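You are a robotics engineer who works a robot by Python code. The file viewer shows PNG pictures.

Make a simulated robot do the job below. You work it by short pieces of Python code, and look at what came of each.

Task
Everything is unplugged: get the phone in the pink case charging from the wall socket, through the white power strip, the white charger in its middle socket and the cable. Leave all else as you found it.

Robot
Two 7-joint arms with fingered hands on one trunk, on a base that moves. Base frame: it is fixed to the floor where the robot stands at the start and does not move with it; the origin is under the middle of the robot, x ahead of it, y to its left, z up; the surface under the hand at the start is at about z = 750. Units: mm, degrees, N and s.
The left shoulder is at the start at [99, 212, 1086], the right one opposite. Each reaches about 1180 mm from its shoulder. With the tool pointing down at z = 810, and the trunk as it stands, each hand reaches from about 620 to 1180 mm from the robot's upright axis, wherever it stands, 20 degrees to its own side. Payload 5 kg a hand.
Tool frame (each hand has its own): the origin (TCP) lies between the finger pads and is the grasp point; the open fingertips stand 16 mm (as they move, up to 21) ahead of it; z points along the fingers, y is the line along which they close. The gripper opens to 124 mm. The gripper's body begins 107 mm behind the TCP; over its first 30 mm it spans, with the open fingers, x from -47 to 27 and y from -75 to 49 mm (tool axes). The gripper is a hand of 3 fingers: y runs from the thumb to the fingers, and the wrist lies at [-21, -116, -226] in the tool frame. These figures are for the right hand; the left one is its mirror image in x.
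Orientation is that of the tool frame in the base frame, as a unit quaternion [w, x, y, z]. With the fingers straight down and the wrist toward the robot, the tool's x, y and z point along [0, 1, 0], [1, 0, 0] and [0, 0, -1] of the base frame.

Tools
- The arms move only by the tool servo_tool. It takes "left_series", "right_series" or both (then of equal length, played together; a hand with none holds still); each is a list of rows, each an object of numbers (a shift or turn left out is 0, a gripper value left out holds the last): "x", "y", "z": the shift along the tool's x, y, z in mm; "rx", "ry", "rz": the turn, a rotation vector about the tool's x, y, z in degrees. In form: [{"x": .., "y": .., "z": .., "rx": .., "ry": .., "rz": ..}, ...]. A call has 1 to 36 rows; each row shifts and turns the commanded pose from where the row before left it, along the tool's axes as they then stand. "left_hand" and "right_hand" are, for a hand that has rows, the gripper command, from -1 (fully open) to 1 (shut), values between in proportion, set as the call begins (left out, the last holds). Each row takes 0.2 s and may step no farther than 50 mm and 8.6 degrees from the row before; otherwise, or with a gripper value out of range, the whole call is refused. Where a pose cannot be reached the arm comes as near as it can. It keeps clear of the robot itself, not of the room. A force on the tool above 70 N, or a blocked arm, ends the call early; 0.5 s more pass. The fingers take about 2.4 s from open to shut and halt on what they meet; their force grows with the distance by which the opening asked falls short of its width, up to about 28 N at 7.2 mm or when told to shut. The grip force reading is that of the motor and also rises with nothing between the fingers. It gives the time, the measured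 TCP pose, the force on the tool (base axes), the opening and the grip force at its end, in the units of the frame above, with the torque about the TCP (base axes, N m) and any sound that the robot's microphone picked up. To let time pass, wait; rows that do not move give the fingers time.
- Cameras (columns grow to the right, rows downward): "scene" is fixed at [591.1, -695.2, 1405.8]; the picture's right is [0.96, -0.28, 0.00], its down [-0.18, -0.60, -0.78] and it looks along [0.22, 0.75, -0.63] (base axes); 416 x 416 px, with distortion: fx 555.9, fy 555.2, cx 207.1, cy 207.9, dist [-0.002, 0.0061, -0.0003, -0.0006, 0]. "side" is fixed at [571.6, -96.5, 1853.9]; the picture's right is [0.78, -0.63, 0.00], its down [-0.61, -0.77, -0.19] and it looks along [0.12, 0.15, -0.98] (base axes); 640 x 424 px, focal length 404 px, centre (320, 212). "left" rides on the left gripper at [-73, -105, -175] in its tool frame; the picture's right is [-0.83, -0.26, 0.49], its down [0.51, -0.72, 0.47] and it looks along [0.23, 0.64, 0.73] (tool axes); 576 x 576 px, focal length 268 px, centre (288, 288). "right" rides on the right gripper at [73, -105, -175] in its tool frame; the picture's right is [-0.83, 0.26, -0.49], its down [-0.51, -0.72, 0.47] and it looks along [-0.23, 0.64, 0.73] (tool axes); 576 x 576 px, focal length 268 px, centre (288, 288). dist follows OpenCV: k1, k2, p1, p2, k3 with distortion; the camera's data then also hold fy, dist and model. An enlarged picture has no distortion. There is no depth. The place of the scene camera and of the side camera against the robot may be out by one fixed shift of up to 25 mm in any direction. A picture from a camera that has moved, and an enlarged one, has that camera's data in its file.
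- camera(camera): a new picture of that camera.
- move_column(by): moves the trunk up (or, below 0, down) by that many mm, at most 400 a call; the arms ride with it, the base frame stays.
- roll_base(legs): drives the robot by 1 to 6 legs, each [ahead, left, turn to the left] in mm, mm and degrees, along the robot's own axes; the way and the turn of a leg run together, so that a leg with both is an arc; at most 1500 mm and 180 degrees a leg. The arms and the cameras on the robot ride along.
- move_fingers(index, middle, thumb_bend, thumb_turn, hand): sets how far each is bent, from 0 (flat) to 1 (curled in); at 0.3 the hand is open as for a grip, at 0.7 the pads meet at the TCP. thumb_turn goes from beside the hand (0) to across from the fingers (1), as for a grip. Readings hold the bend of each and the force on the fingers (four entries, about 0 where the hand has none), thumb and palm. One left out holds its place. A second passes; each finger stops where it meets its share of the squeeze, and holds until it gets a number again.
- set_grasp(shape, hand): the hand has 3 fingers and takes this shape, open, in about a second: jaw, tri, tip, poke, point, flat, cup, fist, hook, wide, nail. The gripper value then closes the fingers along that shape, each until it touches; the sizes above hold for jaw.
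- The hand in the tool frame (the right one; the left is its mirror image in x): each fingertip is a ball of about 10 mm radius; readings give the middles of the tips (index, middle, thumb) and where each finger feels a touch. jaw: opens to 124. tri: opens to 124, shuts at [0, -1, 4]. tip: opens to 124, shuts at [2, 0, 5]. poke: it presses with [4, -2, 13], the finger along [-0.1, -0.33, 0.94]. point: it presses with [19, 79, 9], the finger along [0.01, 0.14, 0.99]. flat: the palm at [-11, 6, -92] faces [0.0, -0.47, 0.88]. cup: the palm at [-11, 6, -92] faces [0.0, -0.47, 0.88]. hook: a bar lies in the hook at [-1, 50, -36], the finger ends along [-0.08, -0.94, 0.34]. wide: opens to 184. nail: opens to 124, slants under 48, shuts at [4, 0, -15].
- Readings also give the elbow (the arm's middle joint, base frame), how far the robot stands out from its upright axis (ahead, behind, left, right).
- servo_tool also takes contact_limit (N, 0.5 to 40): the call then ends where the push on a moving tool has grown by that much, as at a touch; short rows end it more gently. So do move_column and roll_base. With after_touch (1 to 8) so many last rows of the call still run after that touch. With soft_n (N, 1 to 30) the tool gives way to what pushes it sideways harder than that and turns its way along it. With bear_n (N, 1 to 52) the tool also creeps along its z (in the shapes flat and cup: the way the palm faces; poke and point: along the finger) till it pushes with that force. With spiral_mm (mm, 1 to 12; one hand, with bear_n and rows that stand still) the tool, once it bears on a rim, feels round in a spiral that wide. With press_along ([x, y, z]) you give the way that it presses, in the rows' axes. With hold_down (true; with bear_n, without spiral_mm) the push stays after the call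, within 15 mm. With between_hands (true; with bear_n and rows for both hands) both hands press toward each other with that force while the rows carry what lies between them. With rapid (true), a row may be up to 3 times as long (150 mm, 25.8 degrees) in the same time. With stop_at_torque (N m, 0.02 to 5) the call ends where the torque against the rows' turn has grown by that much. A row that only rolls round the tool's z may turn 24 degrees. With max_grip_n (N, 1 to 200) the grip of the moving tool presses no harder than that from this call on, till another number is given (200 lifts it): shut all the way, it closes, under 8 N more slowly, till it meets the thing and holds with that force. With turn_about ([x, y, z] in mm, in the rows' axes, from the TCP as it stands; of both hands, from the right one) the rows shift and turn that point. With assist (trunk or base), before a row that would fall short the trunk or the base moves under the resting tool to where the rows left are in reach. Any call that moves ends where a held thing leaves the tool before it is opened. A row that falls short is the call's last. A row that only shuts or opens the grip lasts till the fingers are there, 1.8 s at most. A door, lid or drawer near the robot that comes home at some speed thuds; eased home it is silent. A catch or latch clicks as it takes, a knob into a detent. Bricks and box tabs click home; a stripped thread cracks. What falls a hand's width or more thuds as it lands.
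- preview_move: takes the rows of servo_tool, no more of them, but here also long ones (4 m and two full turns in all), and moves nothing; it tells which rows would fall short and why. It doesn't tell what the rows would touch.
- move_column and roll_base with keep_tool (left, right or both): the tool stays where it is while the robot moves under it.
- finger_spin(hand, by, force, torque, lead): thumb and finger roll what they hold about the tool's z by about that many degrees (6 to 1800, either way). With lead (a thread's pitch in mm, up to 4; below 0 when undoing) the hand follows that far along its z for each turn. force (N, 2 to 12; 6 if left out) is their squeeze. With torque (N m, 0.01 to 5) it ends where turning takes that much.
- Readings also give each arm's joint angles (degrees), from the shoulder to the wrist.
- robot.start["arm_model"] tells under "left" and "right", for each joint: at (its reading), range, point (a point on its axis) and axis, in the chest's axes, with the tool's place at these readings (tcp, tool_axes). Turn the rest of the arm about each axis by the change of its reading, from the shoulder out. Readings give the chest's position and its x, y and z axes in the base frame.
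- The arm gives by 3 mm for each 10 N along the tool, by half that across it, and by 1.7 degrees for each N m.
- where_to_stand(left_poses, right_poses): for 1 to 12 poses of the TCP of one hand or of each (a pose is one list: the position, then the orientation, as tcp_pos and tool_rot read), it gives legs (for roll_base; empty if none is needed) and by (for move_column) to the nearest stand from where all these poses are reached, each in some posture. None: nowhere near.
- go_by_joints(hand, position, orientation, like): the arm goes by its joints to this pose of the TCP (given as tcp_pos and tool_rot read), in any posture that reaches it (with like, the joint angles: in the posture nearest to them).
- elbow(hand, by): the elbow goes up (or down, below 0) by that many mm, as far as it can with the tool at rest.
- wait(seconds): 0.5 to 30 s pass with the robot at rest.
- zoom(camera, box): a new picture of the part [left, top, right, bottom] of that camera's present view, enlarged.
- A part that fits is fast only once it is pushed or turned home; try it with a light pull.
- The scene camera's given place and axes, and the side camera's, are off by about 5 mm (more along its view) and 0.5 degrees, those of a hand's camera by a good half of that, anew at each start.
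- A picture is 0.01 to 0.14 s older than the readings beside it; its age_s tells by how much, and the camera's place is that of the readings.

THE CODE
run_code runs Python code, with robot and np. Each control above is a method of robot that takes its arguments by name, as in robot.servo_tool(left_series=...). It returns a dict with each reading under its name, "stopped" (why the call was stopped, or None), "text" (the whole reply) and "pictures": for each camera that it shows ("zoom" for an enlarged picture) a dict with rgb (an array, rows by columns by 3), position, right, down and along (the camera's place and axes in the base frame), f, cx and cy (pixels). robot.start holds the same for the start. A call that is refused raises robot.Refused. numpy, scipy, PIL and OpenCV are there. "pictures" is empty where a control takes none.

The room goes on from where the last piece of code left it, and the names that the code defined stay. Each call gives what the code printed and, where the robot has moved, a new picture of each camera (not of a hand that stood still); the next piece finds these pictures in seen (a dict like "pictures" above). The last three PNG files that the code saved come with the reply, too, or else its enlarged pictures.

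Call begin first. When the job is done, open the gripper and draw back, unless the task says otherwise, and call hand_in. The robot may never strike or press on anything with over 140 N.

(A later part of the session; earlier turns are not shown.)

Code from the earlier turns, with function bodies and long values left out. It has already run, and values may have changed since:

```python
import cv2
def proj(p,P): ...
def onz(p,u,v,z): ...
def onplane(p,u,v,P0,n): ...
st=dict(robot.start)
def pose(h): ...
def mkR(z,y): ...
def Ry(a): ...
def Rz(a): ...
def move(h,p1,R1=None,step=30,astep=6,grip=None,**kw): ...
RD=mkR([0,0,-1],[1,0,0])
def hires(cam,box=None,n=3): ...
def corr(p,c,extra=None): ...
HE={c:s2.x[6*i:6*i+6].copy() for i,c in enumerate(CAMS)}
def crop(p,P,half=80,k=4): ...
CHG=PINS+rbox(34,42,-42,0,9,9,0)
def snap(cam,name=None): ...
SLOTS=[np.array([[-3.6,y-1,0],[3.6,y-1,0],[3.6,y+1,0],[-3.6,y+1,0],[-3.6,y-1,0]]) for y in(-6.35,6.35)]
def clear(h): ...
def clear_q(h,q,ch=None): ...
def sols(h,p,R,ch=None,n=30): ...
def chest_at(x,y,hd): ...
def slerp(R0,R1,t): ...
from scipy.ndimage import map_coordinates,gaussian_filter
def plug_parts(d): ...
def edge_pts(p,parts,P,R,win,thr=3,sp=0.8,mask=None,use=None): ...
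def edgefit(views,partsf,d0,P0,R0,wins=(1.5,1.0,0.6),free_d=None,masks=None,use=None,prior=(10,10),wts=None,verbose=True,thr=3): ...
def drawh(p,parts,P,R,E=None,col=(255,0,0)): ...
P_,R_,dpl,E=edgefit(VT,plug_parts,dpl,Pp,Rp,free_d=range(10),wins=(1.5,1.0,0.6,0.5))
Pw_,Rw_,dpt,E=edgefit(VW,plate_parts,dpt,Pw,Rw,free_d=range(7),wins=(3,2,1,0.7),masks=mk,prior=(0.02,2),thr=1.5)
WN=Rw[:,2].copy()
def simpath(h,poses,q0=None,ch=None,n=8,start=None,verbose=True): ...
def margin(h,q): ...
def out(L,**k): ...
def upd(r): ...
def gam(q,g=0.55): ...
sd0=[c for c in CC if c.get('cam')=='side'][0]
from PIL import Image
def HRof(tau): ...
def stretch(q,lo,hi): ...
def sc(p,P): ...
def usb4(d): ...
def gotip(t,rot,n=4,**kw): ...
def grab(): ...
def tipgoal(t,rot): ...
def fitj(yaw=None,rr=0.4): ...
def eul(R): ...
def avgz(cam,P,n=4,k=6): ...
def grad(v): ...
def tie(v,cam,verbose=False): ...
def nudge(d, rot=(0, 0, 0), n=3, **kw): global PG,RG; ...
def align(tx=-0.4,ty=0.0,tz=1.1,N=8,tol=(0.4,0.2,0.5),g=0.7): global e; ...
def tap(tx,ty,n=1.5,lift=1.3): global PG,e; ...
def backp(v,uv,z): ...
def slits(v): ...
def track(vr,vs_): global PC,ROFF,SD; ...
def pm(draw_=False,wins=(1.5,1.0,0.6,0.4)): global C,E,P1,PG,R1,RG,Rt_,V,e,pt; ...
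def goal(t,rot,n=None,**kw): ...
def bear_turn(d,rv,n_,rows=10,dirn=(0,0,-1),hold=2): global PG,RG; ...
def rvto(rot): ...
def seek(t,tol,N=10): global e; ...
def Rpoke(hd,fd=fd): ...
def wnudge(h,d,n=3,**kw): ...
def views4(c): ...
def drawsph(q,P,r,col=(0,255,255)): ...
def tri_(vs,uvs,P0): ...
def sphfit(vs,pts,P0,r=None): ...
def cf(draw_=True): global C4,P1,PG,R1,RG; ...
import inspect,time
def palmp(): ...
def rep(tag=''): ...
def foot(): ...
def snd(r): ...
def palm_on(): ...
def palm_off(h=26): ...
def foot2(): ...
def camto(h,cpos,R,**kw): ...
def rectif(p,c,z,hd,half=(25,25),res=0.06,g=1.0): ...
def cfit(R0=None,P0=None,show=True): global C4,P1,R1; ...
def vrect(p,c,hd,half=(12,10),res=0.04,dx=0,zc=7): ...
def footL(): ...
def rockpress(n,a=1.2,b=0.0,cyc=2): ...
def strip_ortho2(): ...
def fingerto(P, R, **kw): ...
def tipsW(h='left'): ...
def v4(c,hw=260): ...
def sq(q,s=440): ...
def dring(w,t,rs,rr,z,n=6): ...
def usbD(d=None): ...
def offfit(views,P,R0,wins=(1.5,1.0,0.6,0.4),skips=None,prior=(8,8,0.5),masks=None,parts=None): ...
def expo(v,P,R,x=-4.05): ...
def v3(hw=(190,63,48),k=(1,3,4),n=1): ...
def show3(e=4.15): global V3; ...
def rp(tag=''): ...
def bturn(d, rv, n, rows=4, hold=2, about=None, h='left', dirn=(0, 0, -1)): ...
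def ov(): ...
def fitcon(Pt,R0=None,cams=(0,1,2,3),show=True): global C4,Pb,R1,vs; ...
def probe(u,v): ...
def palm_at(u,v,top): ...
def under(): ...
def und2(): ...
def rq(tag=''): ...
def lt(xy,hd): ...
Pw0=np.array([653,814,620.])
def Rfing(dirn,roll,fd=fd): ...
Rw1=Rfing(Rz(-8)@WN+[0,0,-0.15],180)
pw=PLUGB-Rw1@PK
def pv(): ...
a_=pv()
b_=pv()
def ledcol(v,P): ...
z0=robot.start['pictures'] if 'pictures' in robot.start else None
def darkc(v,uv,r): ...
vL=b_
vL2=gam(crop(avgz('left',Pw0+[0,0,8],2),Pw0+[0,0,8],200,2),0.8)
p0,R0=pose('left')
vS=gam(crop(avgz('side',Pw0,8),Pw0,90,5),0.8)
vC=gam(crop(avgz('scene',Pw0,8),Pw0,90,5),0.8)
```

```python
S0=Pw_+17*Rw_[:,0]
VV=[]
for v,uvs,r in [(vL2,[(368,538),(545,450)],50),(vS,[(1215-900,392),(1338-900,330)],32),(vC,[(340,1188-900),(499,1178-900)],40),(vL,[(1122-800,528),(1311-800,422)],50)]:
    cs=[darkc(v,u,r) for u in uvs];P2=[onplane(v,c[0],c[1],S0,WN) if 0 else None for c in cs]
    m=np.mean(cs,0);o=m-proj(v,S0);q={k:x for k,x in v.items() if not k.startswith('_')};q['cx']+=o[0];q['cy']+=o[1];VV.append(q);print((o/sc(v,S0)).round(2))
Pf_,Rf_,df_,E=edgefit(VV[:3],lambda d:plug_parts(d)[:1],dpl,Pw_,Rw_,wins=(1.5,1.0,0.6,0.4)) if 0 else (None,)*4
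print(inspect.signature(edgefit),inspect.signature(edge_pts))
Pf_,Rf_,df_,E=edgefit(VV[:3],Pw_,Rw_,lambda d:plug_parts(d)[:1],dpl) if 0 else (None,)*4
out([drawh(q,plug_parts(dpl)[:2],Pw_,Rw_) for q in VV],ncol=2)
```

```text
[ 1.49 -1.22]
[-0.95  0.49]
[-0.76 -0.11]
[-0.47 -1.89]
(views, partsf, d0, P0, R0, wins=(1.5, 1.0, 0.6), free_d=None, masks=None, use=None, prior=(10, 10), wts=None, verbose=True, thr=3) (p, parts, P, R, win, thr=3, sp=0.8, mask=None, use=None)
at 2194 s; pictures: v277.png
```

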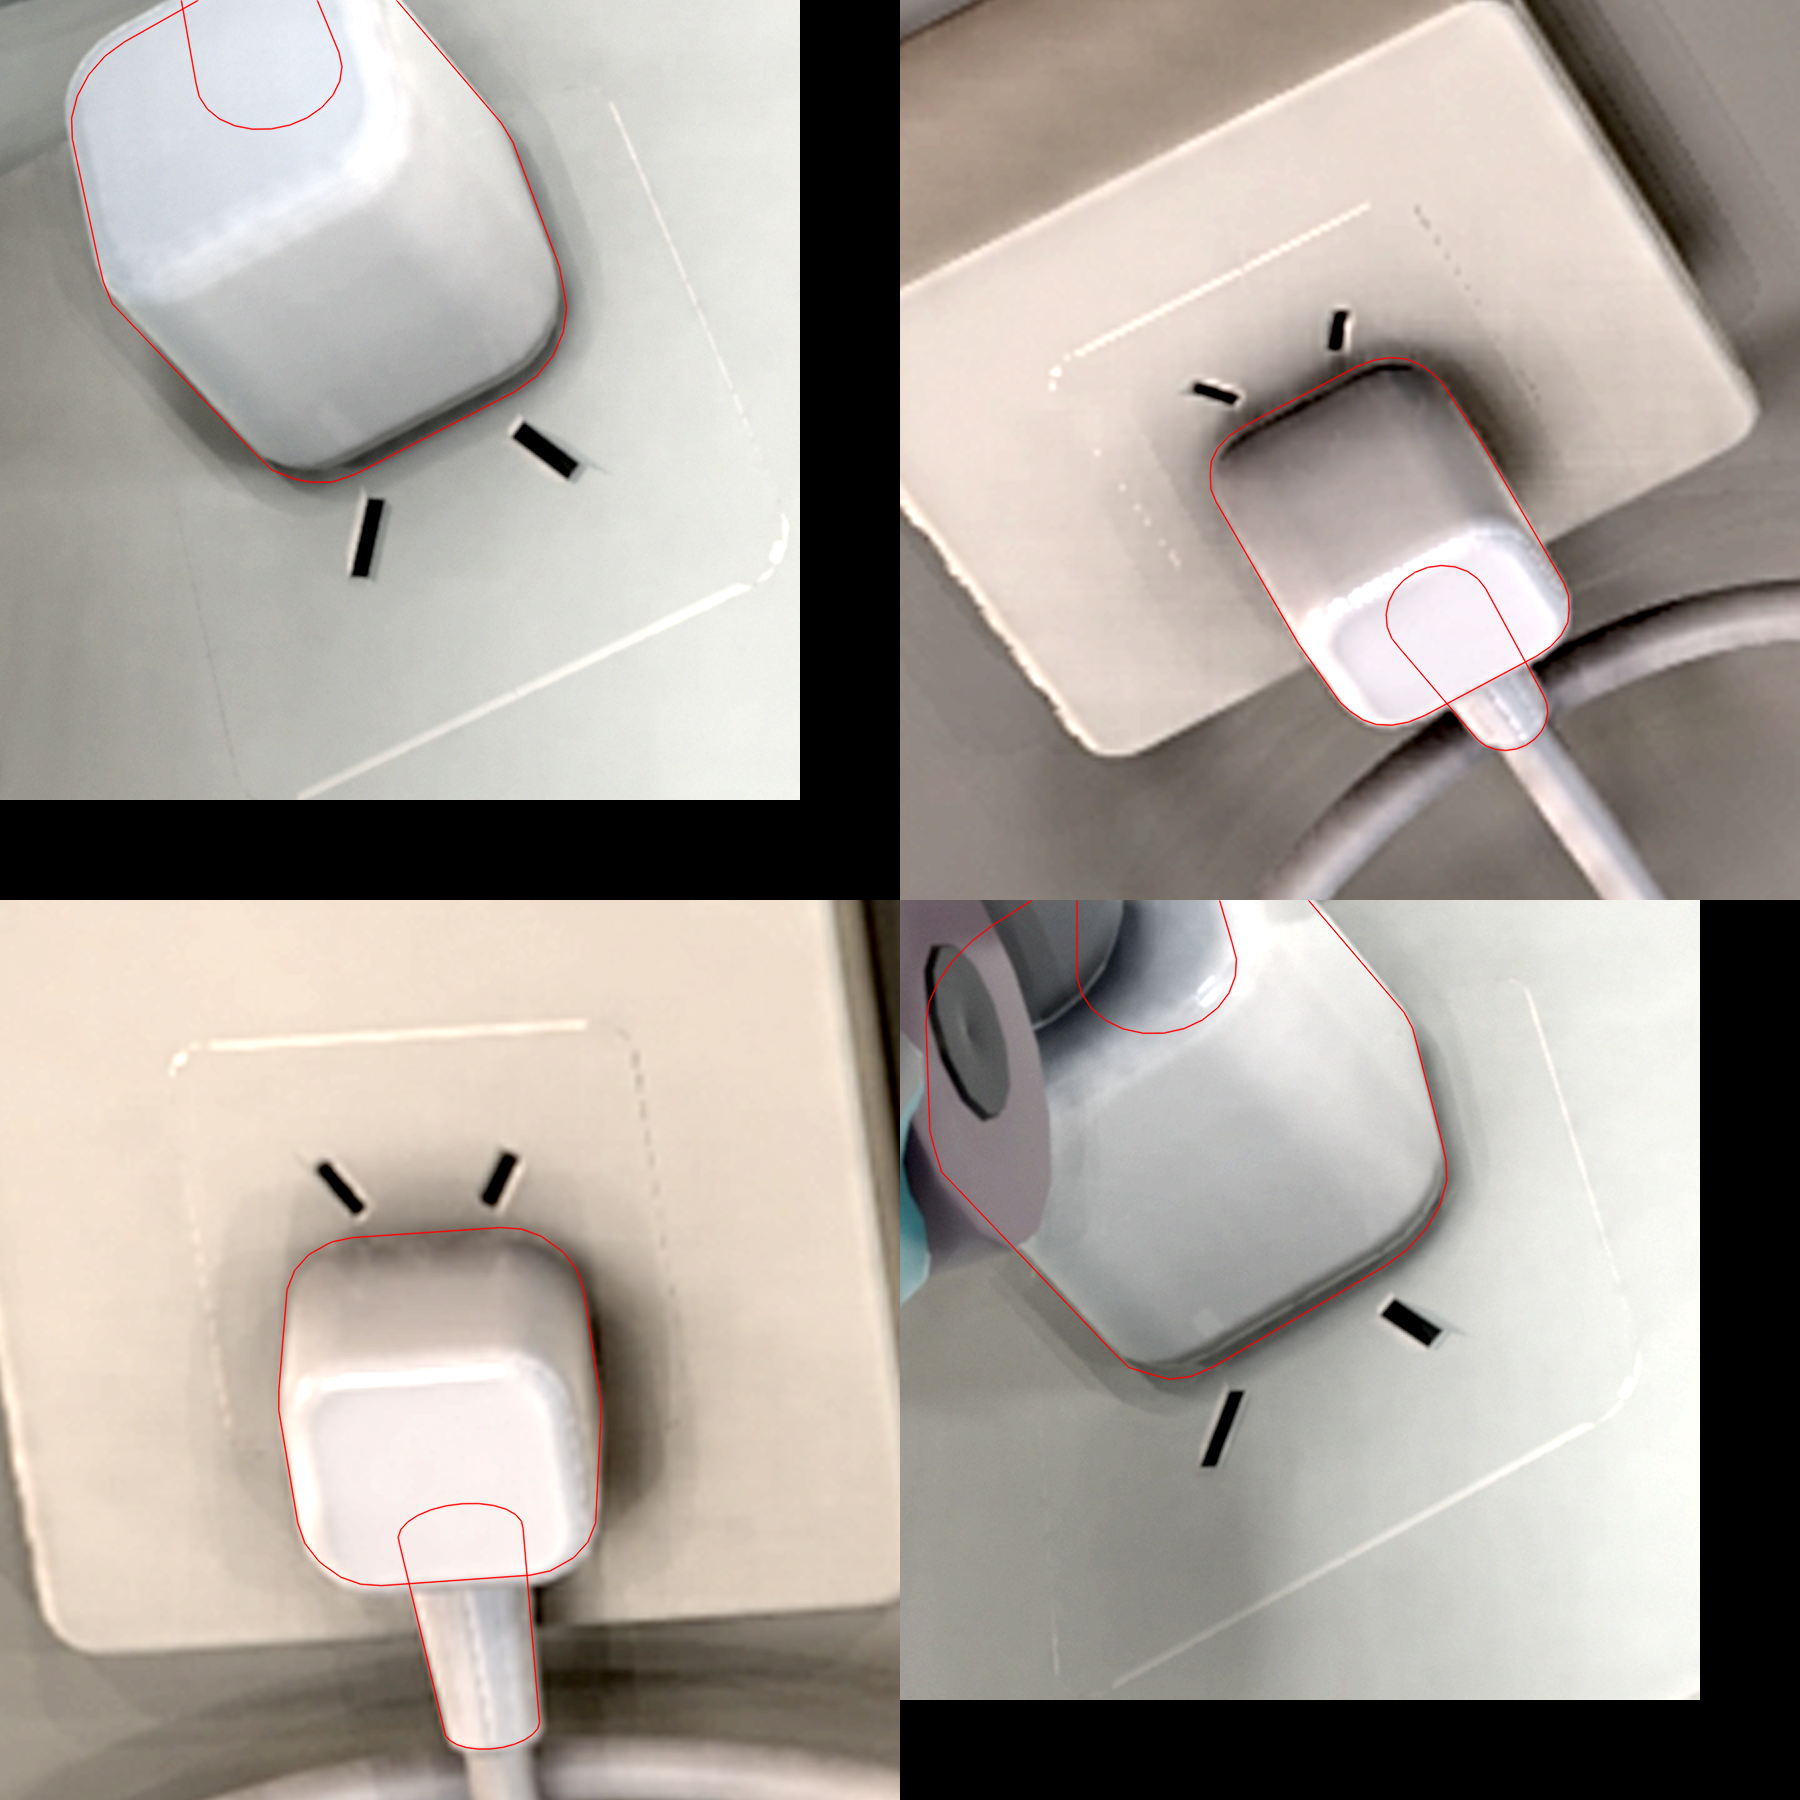

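```python
r=upd(robot.set_grasp(shape='tip',hand='left'))
r=upd(robot.elbow(hand='left',by=80))
Rl=Rz(-50)@Ry(-15)@RD
way=[(np.array([600,250,880.]),Rl),(np.array([520,150,720.]),Rl)]
simpath('left',way)
```

```text
[600. 250. 880.] [ 33.  64.   6. 120.  92. -60. -27.] {'cab': 67, 'items': -65, 'table': 265, 'wallL': 297} [108. 544. 946.]
[520. 150. 720.] [ 18.  54.  -1. 129.  71. -49. -25.] {'cab': 5, 'items': -65, 'table': 224, 'wallL': 304} [ 35. 497. 867.]
at 2196 s; pictures: scene, left, side
```

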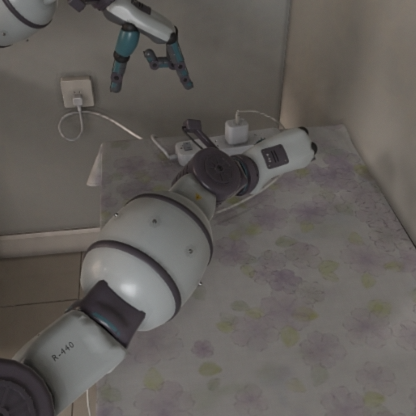

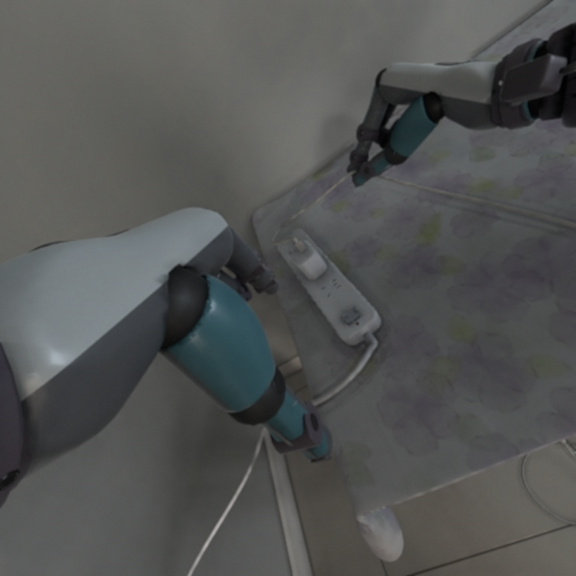

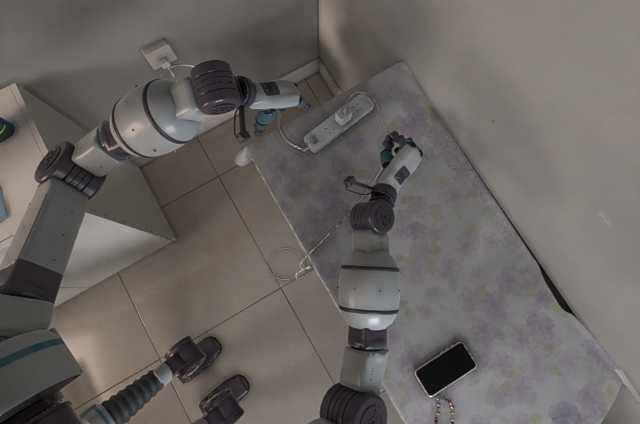

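```python
pr,Rr=pose('right')
tg=np.array([775,60,795.])
print(simpath('right',[(np.array([880,40,830.]),Rr),(tg,Rr)]))
move('left',np.array([800,300,980.]),Rz(-10)@RD,step=20)
move('right',np.array([880,40,830.]),Rr,step=10,contact_limit=2)
move('right',tg,Rr,step=6,contact_limit=1.5)
print(clear('right'))
```

```text
[880.  40. 830.] [ 79.  21. -61.  94.  -7. -43. 102.] {'cab': 670, 'items': 713, 'table': 53, 'wallL': 744} [ 423. -453.  848.]
[775.  60. 795.] [ 70.  22. -62. 105. -17. -50. 104.] {'cab': 580, 'items': 624, 'table': 41, 'wallL': 790} [ 369. -461.  799.]
[ 70.23  22.16 -61.85 105.34 -16.73 -49.85 104.27]
MISS right 3.9 0.2
{'cab': 580, 'items': 624, 'table': 46, 'wallL': 790}
at 2210 s; pictures: scene, right, left, side
```

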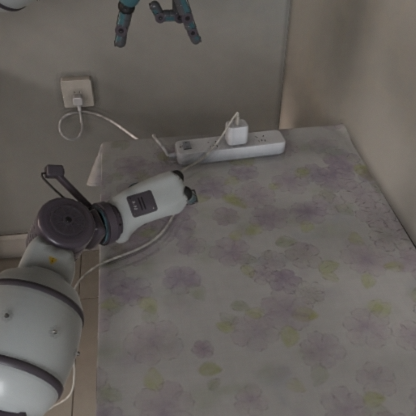

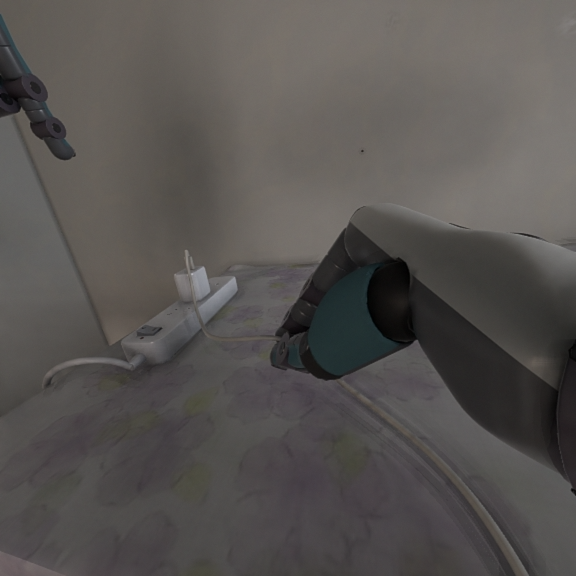

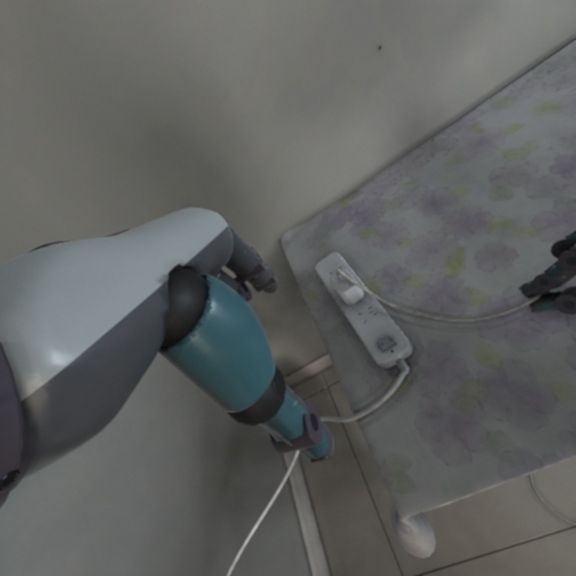

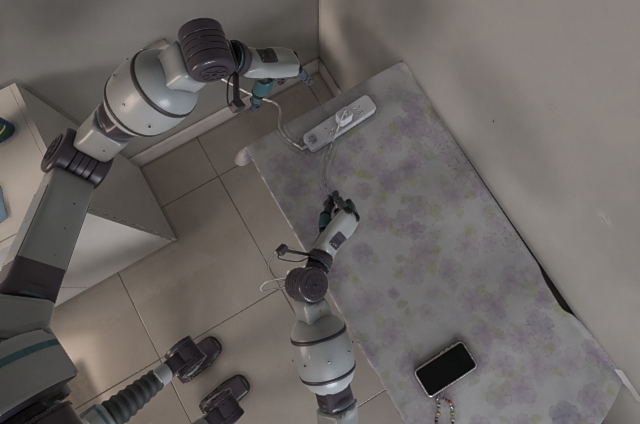

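```python
r=upd(robot.servo_tool(right_series=[{}]*6,right_hand=0.55));print(r['stopped'])
r=upd(robot.servo_tool(right_series=[dict(z=-8)]*6));print(r['stopped'])
wnudge('right',[0,-10,100],5)
upd(robot.wait(seconds=2))
out([gam(hires('side',None,n=1),0.8)]) if 0 else None
```

```text
None
None
at 2219 s; pictures: scene, right, side
```

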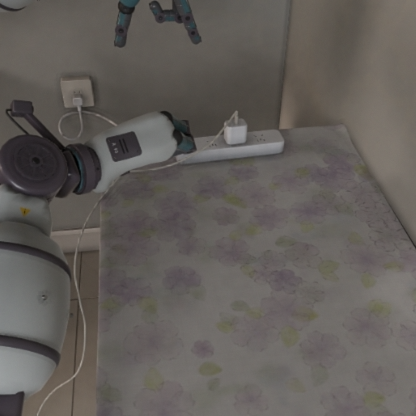

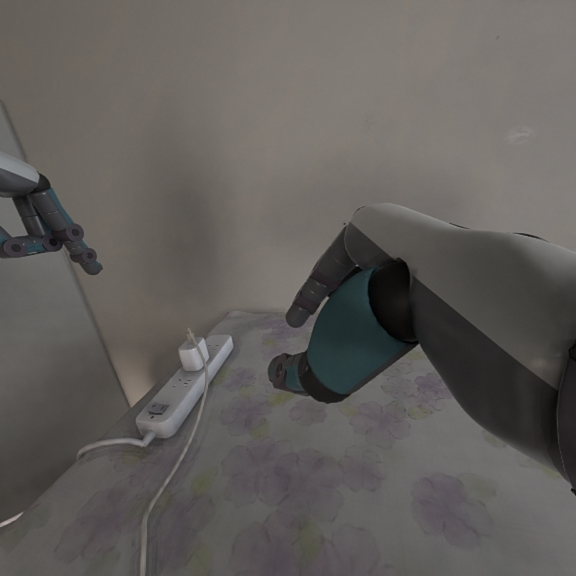

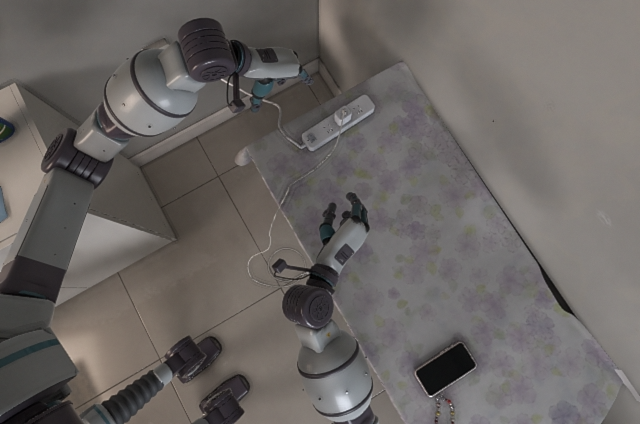

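```python
Rr=Rz(-70)@Ry(-10)@RD
way=[(np.array([650,-250,980.]),Rz(-10)@RD),(np.array([380,-620,1050.]),Rr)]
q=simpath('right',way)
move('right',*way[0],step=30,astep=6)
move('right',*way[1],step=30,astep=6)
print(st['stands out'],st['right_joint angles'],st['right_elbow'])
out([gam(hires('right',None,n=2),0.8)])
```

```text
[ 650. -250.  980.] [  99.   47.  -55.  129.   49. -107.   73.] {'cab': 652, 'items': 653, 'table': 111, 'wallL': 852} [ 408. -638. 1029.]
  fail at 0.375 toward [ 380. -620. 1050.] [ 102.77   59.34  -55.95  139.12   53.8  -113.     87.14]
MISS right 274.4 36.3
[895.0, 286.0, 660.0, 728.0] [108.7, 69.3, -61.2, 143.9, 57.7, -113.2, 94.9] [278.2, -746.1, 1117.6]
at 2226 s; pictures: scene, right, side, v278.png
```

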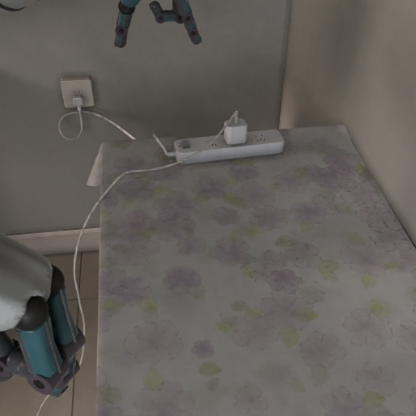

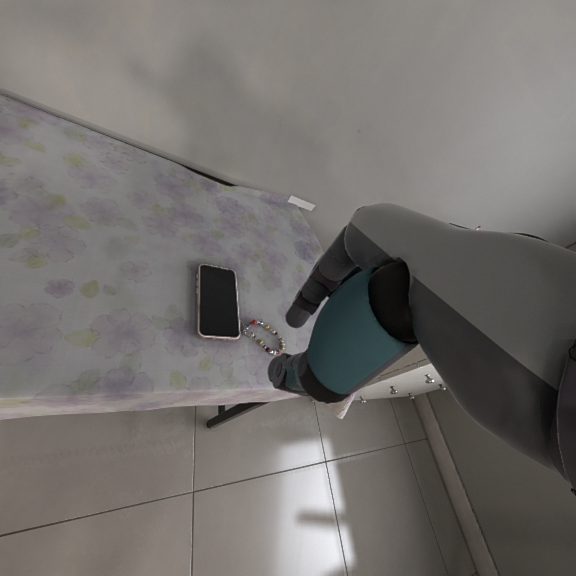

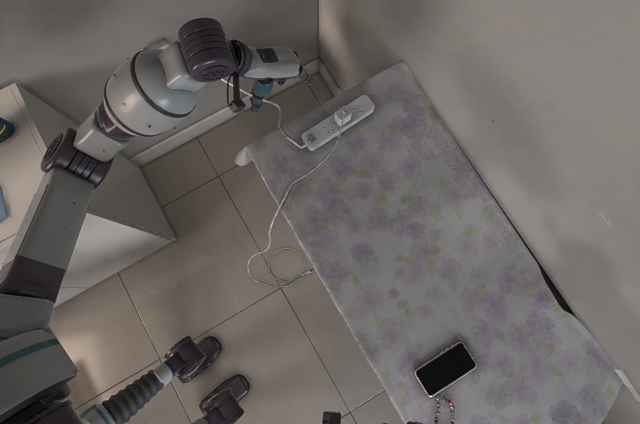

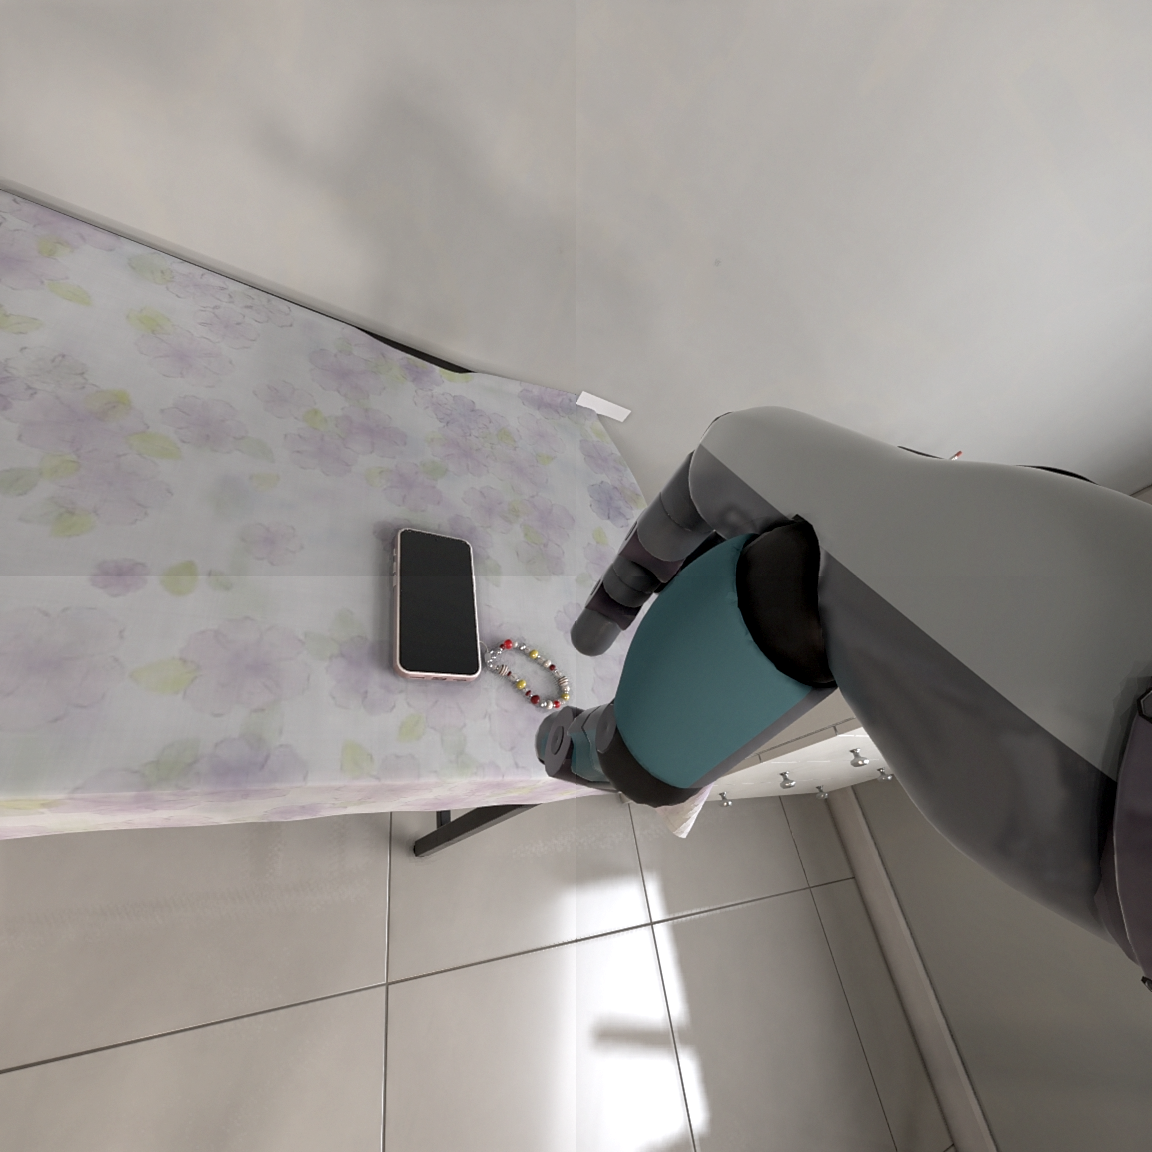

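```python
v=corr(hires('right',None,n=2),HE['right'])
for uv in [(858,880),(955,1140),(830,790),(420,850),(700,810)]: print(uv,onz(v,uv[0],uv[1],0).round())
print(pose('right'),v['position'])
PH=np.array([643,-449,756.])
out([gam(crop(avgz('right',PH,4),PH,200,3),0.8)])
Image.fromarray(np.hstack([np.asarray(z0['left']['rgb']),np.asarray(z0['right']['rgb'])])).save('r1.png')
```

```text
(858, 880) [  156. -2010.     0.]
(955, 1140) [ -426. -1924.     0.]
(830, 790) [  416. -2079.     0.]
(420, 850) [ 566. -670.    0.]
(700, 810) [  480. -1453.     0.]
(array([ 542.6, -403.1, 1007.3]), array([[ 0.56,  0.83,  0.04],
       [ 0.83, -0.56, -0.06],
       [-0.02,  0.07, -1.  ]])) [ 487.42 -272.01 1171.3 ]
at 2228 s; pictures: v279.png, r1.png
```

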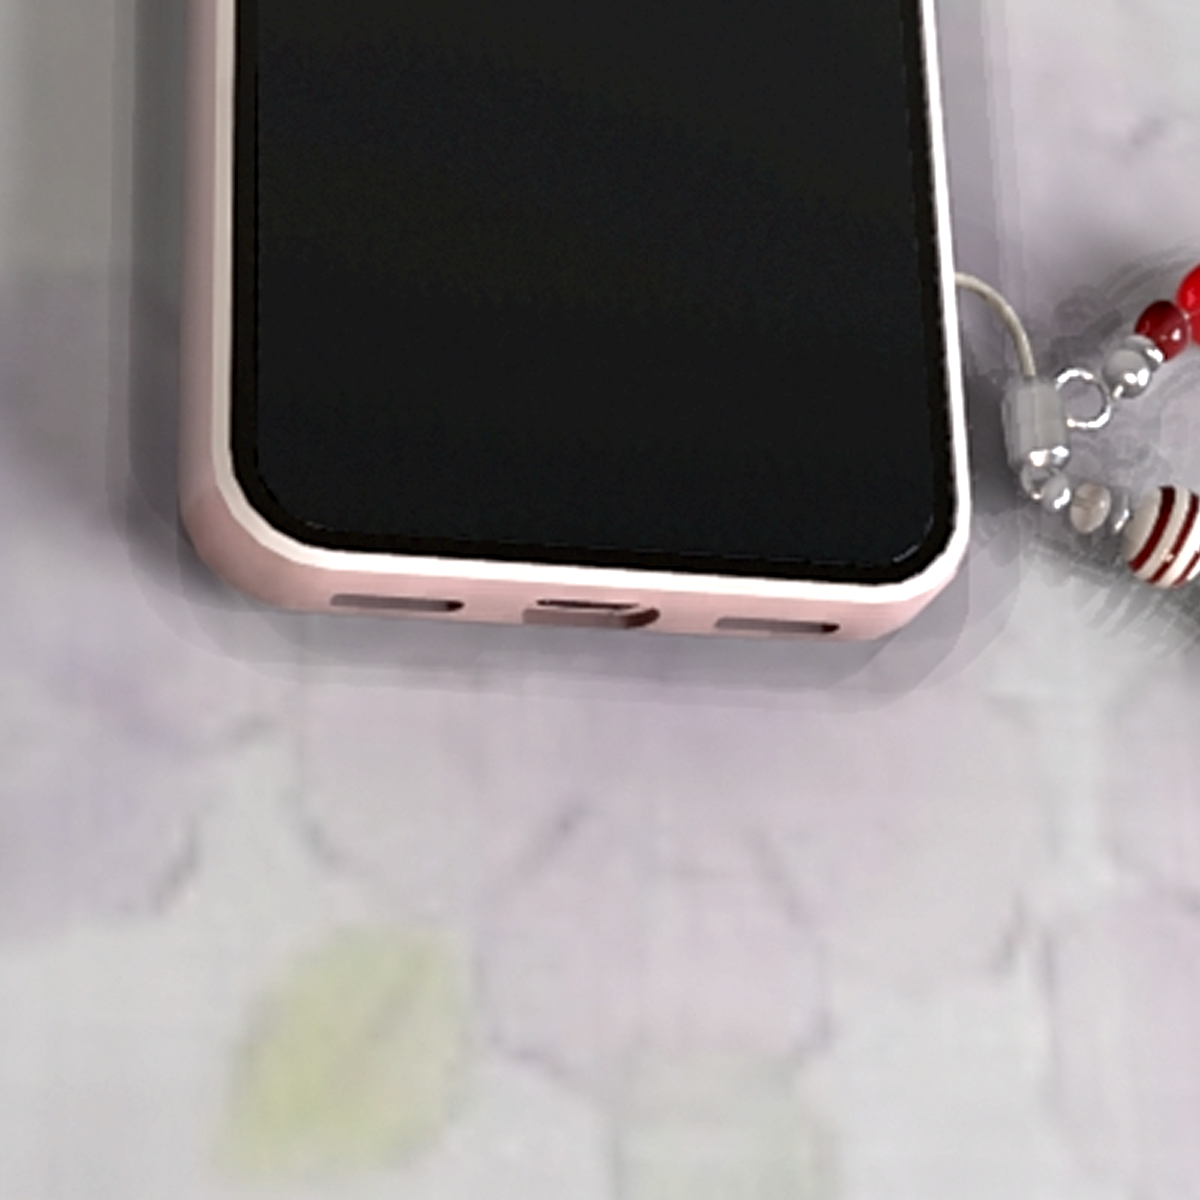

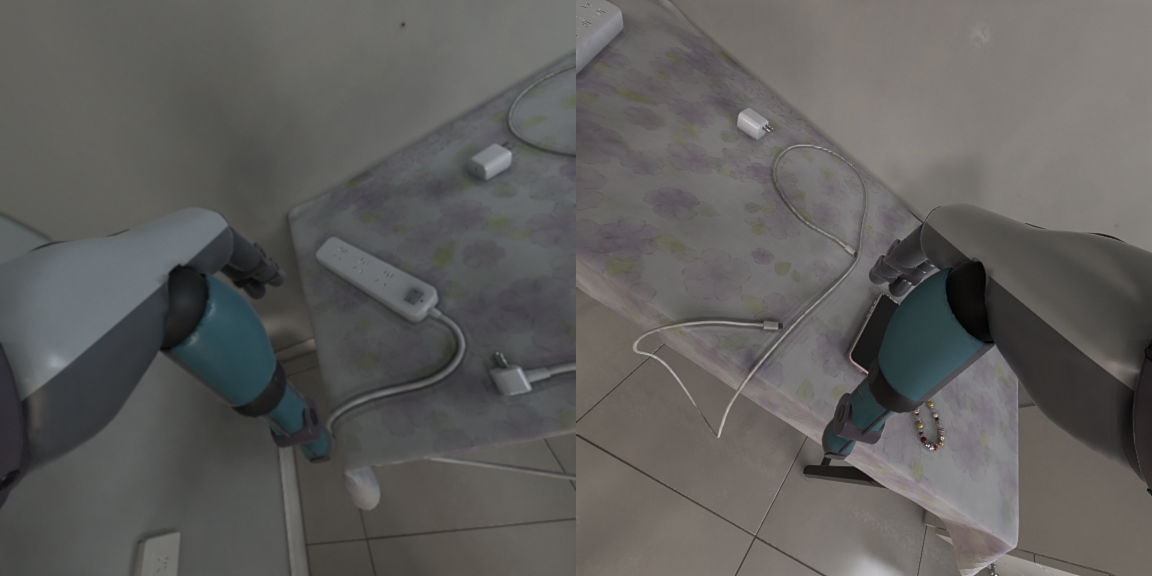

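```python
HD=-8.
def edge_x(y): return 657-0.1405*(312-y)
PP=np.array([edge_x(-433)-24,-430,756.])
def Rleft(kind,tau,hd=HD):
    ax=Rz(hd)@[1,0,0];Rc=mkR(ax,[0,0,1.] if kind=='up' else [0,0,-1.]);return Rc@HRof(tau).T
t0=time.time()
for bx,by in [(-150,-300),(-150,-500),(-300,-400),(-300,-600)]:
    ch=chest_at(bx,by,0);print('base',bx,by)
    for kind in ('up','down'):
        for tau in (45,90,135):
            R_=Rleft(kind,tau);p_=PP-22*(Rz(HD)@[1,0,0])
            S_=[(round(margin('left',q)),np.round(q),min(clear_q('left',q,ch)[0].values()),np.round(clear_q('left',q,ch)[1])) for q in sols('left',p_,R_,ch,n=5)]
            S_=[s for s in S_ if s[2]>15]
            if S_: print('  ',kind,tau,max(S_,key=lambda s:s[0]))
print(time.time()-t0)
```

```text
base -150 -300
   up 45 (10, array([  75.,   31.,  -91.,   92., -119.,  -61.,  162.]), 135, array([225., 131., 831.]))
   up 90 (40, array([  50.,   17.,  -68.,   94., -111.,  -67.,  115.]), 188, array([ 89.,  17., 706.]))
   up 135 (15, array([  52.,   -5.,  -65.,   74., -112., -100.,   87.]), 85, array([ 107., -159.,  705.]))
   down 90 (24, array([  78.,   18.,  -84.,  116.,   -5.,  -91., -101.]), 217, array([273.,  24., 822.]))
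   down 135 (24, array([ 116.,   31., -121.,  120.,    3.,  -38.,  -94.]), 133, array([ 361.,  132., 1078.]))
base -150 -500
   up 45 (2, array([  42.,   39.,  -41.,   94., -162.,  -53., -158.]), 135, array([ 30.,  -8., 771.]))
   up 135 (28, array([  39.,   11.,  -49.,   94., -115.,  -87.,   93.]), 85, array([  14., -222.,  680.]))
   down 45 (9, array([ 118.,   14., -123.,  113.,   40., -106.,  -34.]), 169, array([ 410., -202., 1093.]))
   down 90 (14, array([  95.,   43., -103.,  130.,   -0.,  -79.,  -86.]), 217, array([266.,  15., 969.]))
   down 135 (20, array([ 32.,  19.,  -8., 124.,  49., -72., 149.]), 133, array([ -33., -135.,  696.]))
base -300 -400
   up 45 (17, array([  48.,   -6.,    3.,   72.,  127.,  -64., -116.]), 135, array([ -51., -238.,  700.]))
   up 90 (42, array([  58.,   21.,  -61.,   83., -109.,  -62.,  130.]), 188, array([  3., -50., 742.]))
   up 135 (12, array([  69.,    4.,  -73.,   65.,  -89., -103.,   97.]), 85, array([  81., -191.,  768.]))
   down 45 (14, array([ 108.,    6., -106.,   85.,   31., -101.,  -57.]), 169, array([ 252., -171., 1019.]))
   down 90 (37, array([ 95.,  28., -93., 107.,   9., -72., -94.]), 217, array([179.,   8., 947.]))
   down 135 (23, array([ 50.,   9., -17., 103.,  42., -70., 149.]), 133, array([ -34., -122.,  708.]))
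base -300 -600
   up 45 (28, array([  49.,    8.,    8.,   69.,  136.,  -72., -110.]), 135, array([ -42., -318.,  705.]))
   up 90 (2, array([  40.,  -21.,   27.,   88.,  124.,  -51., -136.]), 189, array([-118., -544.,  706.]))
   up 135 (31, array([  45.,    8.,  -31.,   81., -117.,  -72.,  107.]), 85, array([ -77., -342.,  691.]))
   down 45 (18, array([  49.,   -5.,  -19.,  101.,  -42.,  -83., -132.]), 169, array([ -46., -442.,  702.]))
   down 90 (30, array([  81.,   50.,  -75.,  114.,   10.,  -58., -109.]), 217, array([ 46., -45., 932.]))
   down 135 (43, array([ 98.,  60., -91., 101., -87.,  19., -25.]), 133, array([  38.,    6., 1032.]))
1.4228465557098389
at 2228 s; pictures: none, as the robot has not moved
```

```python
import inspect
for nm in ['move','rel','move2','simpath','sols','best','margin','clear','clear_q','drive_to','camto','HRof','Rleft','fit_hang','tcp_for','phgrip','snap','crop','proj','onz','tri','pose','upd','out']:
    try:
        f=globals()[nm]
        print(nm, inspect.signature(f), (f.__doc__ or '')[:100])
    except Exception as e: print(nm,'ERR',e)
for c in ['scene','side','left','right']:
    r=robot.camera(camera=c)
    p=r['pictures'][c]
    from PIL import Image
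    Image.fromarray(p['rgb']).save(f'/tmp/c_{c}.png')
import numpy as np
a=[np.array(Image.open(f'/tmp/c_{c}.png').convert('RGB')) for c in ['scene','side','left','right']]
W=np.zeros((1000,1216,3),np.uint8)
W[:416,:416]=a[0]; W[:424,576:1216]=a[1]; W[424:,:576]=a[2]; W[424:,576:1152]=a[3]
Image.fromarray(W).save('/tmp/all.png')
```

```text
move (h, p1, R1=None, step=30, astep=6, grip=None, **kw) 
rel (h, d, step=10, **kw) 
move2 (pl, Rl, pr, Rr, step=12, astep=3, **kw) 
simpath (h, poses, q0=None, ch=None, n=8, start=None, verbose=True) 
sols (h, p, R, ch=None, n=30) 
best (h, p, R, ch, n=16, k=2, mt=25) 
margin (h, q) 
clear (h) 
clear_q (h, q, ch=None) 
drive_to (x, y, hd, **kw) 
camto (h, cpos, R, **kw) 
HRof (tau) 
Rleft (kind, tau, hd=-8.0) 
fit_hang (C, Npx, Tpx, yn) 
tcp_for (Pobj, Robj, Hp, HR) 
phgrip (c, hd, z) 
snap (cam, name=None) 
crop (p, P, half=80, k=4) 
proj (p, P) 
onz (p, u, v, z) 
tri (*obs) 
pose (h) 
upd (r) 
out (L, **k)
at 2230 s; pictures: c_left.png, c_right.png, all.png
```

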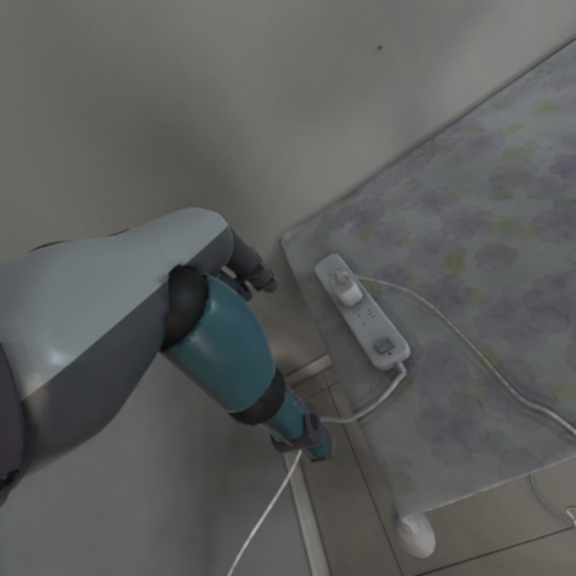

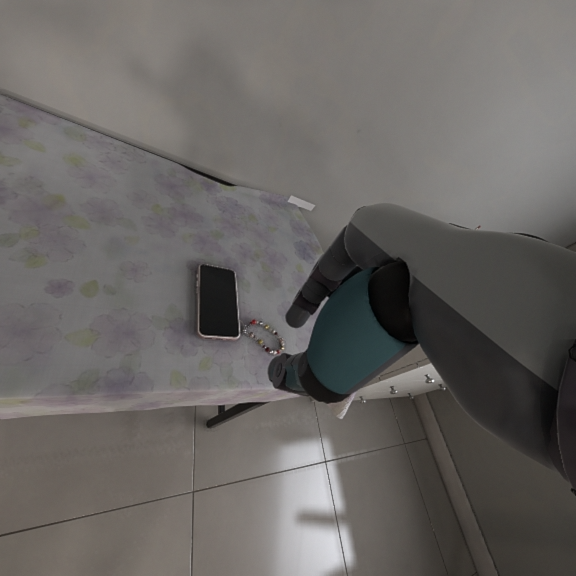

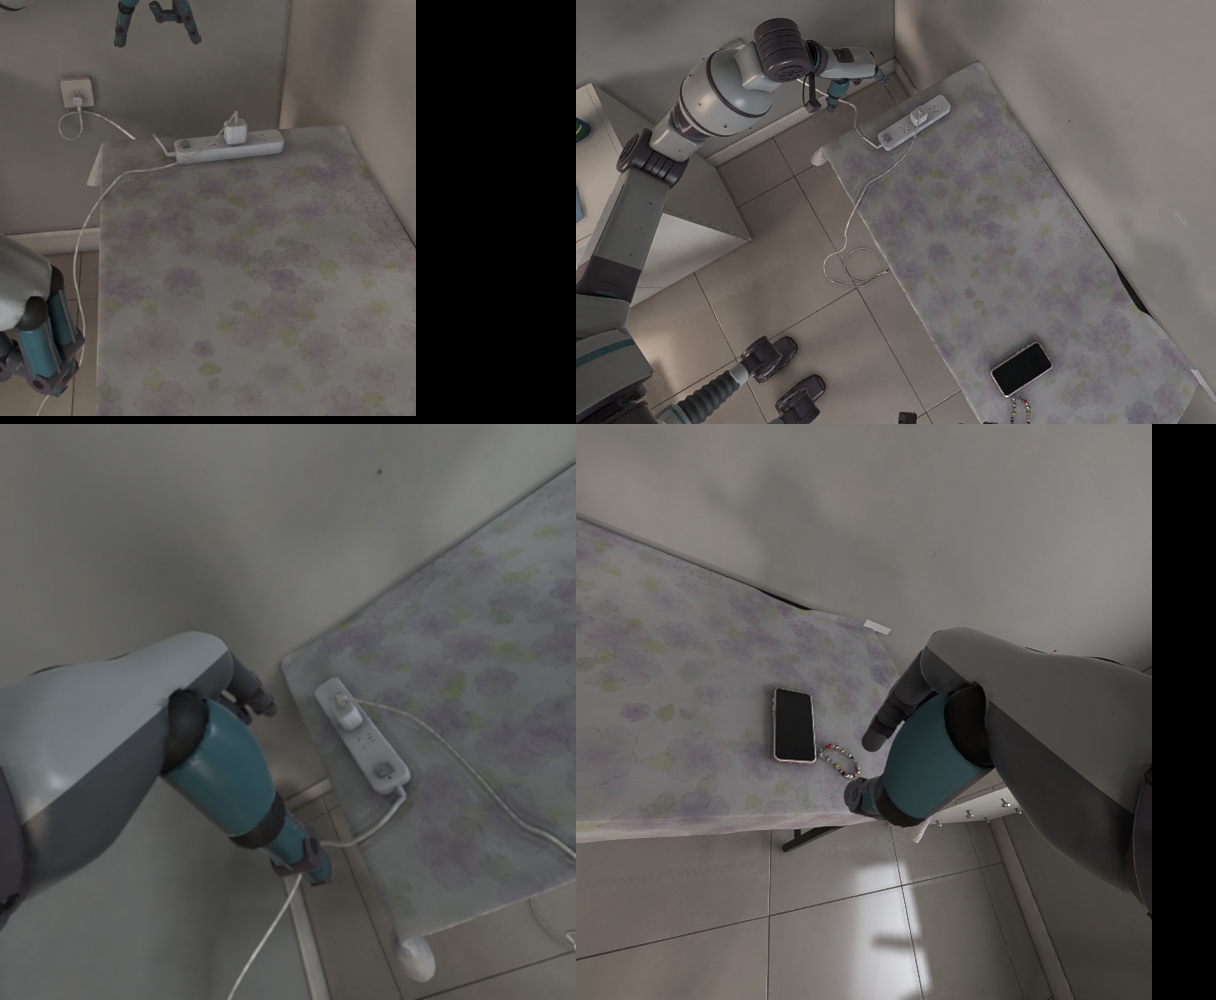

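```python
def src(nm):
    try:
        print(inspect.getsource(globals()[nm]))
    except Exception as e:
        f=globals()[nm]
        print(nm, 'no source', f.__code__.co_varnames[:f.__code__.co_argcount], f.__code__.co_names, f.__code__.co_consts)
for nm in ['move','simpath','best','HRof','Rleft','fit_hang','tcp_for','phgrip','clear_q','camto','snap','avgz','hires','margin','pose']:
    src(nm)
print(st.keys() if isinstance(st,dict) else type(st))
r=robot.zoom(camera='side',box=[200,180,360,320]); z=r['pictures']['zoom']
Image.fromarray(z['rgb']).save('/tmp/z1.png'); print(z['rgb'].shape)
```

```text
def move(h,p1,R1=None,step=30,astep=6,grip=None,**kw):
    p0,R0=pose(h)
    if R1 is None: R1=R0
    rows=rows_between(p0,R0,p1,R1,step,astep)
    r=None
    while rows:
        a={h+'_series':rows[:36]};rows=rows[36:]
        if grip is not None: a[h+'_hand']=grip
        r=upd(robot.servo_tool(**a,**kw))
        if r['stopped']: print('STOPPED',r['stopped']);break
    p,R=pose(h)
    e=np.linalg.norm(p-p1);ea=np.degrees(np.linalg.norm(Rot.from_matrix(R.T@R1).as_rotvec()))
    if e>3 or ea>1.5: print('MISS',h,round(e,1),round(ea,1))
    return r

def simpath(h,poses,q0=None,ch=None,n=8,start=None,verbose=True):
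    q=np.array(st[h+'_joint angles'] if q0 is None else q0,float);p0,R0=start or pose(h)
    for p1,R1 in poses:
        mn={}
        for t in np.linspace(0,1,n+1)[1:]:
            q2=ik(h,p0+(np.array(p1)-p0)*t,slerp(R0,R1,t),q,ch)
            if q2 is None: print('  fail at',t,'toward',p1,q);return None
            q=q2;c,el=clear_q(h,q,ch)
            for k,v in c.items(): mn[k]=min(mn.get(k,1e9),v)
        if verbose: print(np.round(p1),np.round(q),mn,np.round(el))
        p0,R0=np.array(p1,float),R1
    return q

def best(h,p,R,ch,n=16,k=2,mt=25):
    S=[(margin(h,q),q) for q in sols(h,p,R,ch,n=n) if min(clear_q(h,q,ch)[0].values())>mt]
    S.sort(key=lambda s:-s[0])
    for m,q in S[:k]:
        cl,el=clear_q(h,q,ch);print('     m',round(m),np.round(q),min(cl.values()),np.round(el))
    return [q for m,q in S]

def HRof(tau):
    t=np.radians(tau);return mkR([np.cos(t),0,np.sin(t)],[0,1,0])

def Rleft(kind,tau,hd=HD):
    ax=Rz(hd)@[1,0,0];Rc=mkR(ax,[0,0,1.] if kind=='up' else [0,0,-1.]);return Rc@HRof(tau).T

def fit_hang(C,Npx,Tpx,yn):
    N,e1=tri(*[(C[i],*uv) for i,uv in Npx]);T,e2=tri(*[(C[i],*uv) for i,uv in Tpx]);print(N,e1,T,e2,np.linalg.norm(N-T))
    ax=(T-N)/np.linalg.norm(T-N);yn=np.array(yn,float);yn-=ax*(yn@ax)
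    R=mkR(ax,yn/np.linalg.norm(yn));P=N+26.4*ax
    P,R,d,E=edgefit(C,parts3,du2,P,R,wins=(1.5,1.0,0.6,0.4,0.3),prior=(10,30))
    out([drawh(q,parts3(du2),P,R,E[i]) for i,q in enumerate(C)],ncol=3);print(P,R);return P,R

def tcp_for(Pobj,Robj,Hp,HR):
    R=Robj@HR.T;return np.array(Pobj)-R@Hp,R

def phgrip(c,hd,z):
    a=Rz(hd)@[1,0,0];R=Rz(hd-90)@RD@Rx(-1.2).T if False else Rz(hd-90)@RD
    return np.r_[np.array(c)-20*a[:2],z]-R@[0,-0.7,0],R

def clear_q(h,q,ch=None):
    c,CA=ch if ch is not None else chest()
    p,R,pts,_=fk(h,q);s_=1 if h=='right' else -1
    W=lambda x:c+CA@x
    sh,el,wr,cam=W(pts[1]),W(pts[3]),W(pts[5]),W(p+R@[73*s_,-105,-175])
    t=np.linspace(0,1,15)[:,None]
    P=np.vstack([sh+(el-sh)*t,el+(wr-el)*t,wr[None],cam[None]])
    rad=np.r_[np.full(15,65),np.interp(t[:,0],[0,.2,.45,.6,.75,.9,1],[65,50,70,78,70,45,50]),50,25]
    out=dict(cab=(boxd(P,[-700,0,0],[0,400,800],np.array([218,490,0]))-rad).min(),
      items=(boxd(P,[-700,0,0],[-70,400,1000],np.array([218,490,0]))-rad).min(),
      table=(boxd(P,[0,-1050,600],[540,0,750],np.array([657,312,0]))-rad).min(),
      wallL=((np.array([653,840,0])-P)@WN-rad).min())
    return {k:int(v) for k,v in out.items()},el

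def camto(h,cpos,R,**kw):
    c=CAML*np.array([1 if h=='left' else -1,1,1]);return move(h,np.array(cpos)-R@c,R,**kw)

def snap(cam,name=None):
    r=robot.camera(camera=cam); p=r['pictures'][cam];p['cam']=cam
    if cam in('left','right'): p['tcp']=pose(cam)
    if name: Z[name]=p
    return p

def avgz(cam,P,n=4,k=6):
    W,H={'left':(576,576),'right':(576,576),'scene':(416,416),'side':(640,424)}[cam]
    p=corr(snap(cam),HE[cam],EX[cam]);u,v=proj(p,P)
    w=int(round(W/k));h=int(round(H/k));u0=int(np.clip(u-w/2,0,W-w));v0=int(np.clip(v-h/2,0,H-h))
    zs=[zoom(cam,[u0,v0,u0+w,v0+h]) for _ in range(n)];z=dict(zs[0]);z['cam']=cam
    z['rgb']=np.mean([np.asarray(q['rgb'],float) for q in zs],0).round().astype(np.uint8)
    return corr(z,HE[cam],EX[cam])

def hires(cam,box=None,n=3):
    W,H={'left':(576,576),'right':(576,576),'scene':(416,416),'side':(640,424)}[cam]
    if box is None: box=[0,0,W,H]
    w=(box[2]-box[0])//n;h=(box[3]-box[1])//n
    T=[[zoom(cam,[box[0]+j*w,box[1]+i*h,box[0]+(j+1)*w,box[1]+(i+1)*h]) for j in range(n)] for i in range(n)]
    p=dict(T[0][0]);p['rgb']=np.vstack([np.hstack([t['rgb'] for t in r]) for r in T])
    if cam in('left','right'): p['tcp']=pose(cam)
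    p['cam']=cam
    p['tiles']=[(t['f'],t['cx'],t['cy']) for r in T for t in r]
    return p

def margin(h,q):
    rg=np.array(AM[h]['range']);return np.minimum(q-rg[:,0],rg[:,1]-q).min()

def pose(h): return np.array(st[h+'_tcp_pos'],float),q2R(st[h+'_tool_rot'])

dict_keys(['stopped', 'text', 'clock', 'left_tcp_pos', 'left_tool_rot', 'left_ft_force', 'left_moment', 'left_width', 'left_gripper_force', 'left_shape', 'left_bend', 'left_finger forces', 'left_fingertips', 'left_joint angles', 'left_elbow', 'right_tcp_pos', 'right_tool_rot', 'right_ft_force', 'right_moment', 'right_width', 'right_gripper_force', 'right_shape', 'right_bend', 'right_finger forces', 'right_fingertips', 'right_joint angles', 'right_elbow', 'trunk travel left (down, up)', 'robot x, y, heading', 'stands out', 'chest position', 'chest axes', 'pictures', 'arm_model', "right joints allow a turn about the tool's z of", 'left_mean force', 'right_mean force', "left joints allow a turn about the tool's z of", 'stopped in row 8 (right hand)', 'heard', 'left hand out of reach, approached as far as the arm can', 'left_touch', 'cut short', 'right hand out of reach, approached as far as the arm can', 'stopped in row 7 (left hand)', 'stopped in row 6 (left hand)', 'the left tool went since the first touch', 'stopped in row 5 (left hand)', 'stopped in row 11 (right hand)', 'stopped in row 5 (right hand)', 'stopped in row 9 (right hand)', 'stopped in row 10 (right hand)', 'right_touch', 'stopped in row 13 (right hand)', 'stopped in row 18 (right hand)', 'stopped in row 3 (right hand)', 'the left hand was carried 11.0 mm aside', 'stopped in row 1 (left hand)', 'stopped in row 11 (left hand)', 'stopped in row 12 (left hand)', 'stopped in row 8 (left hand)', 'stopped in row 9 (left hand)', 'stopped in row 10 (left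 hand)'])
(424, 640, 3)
at 2232 s; pictures: z1.png
```

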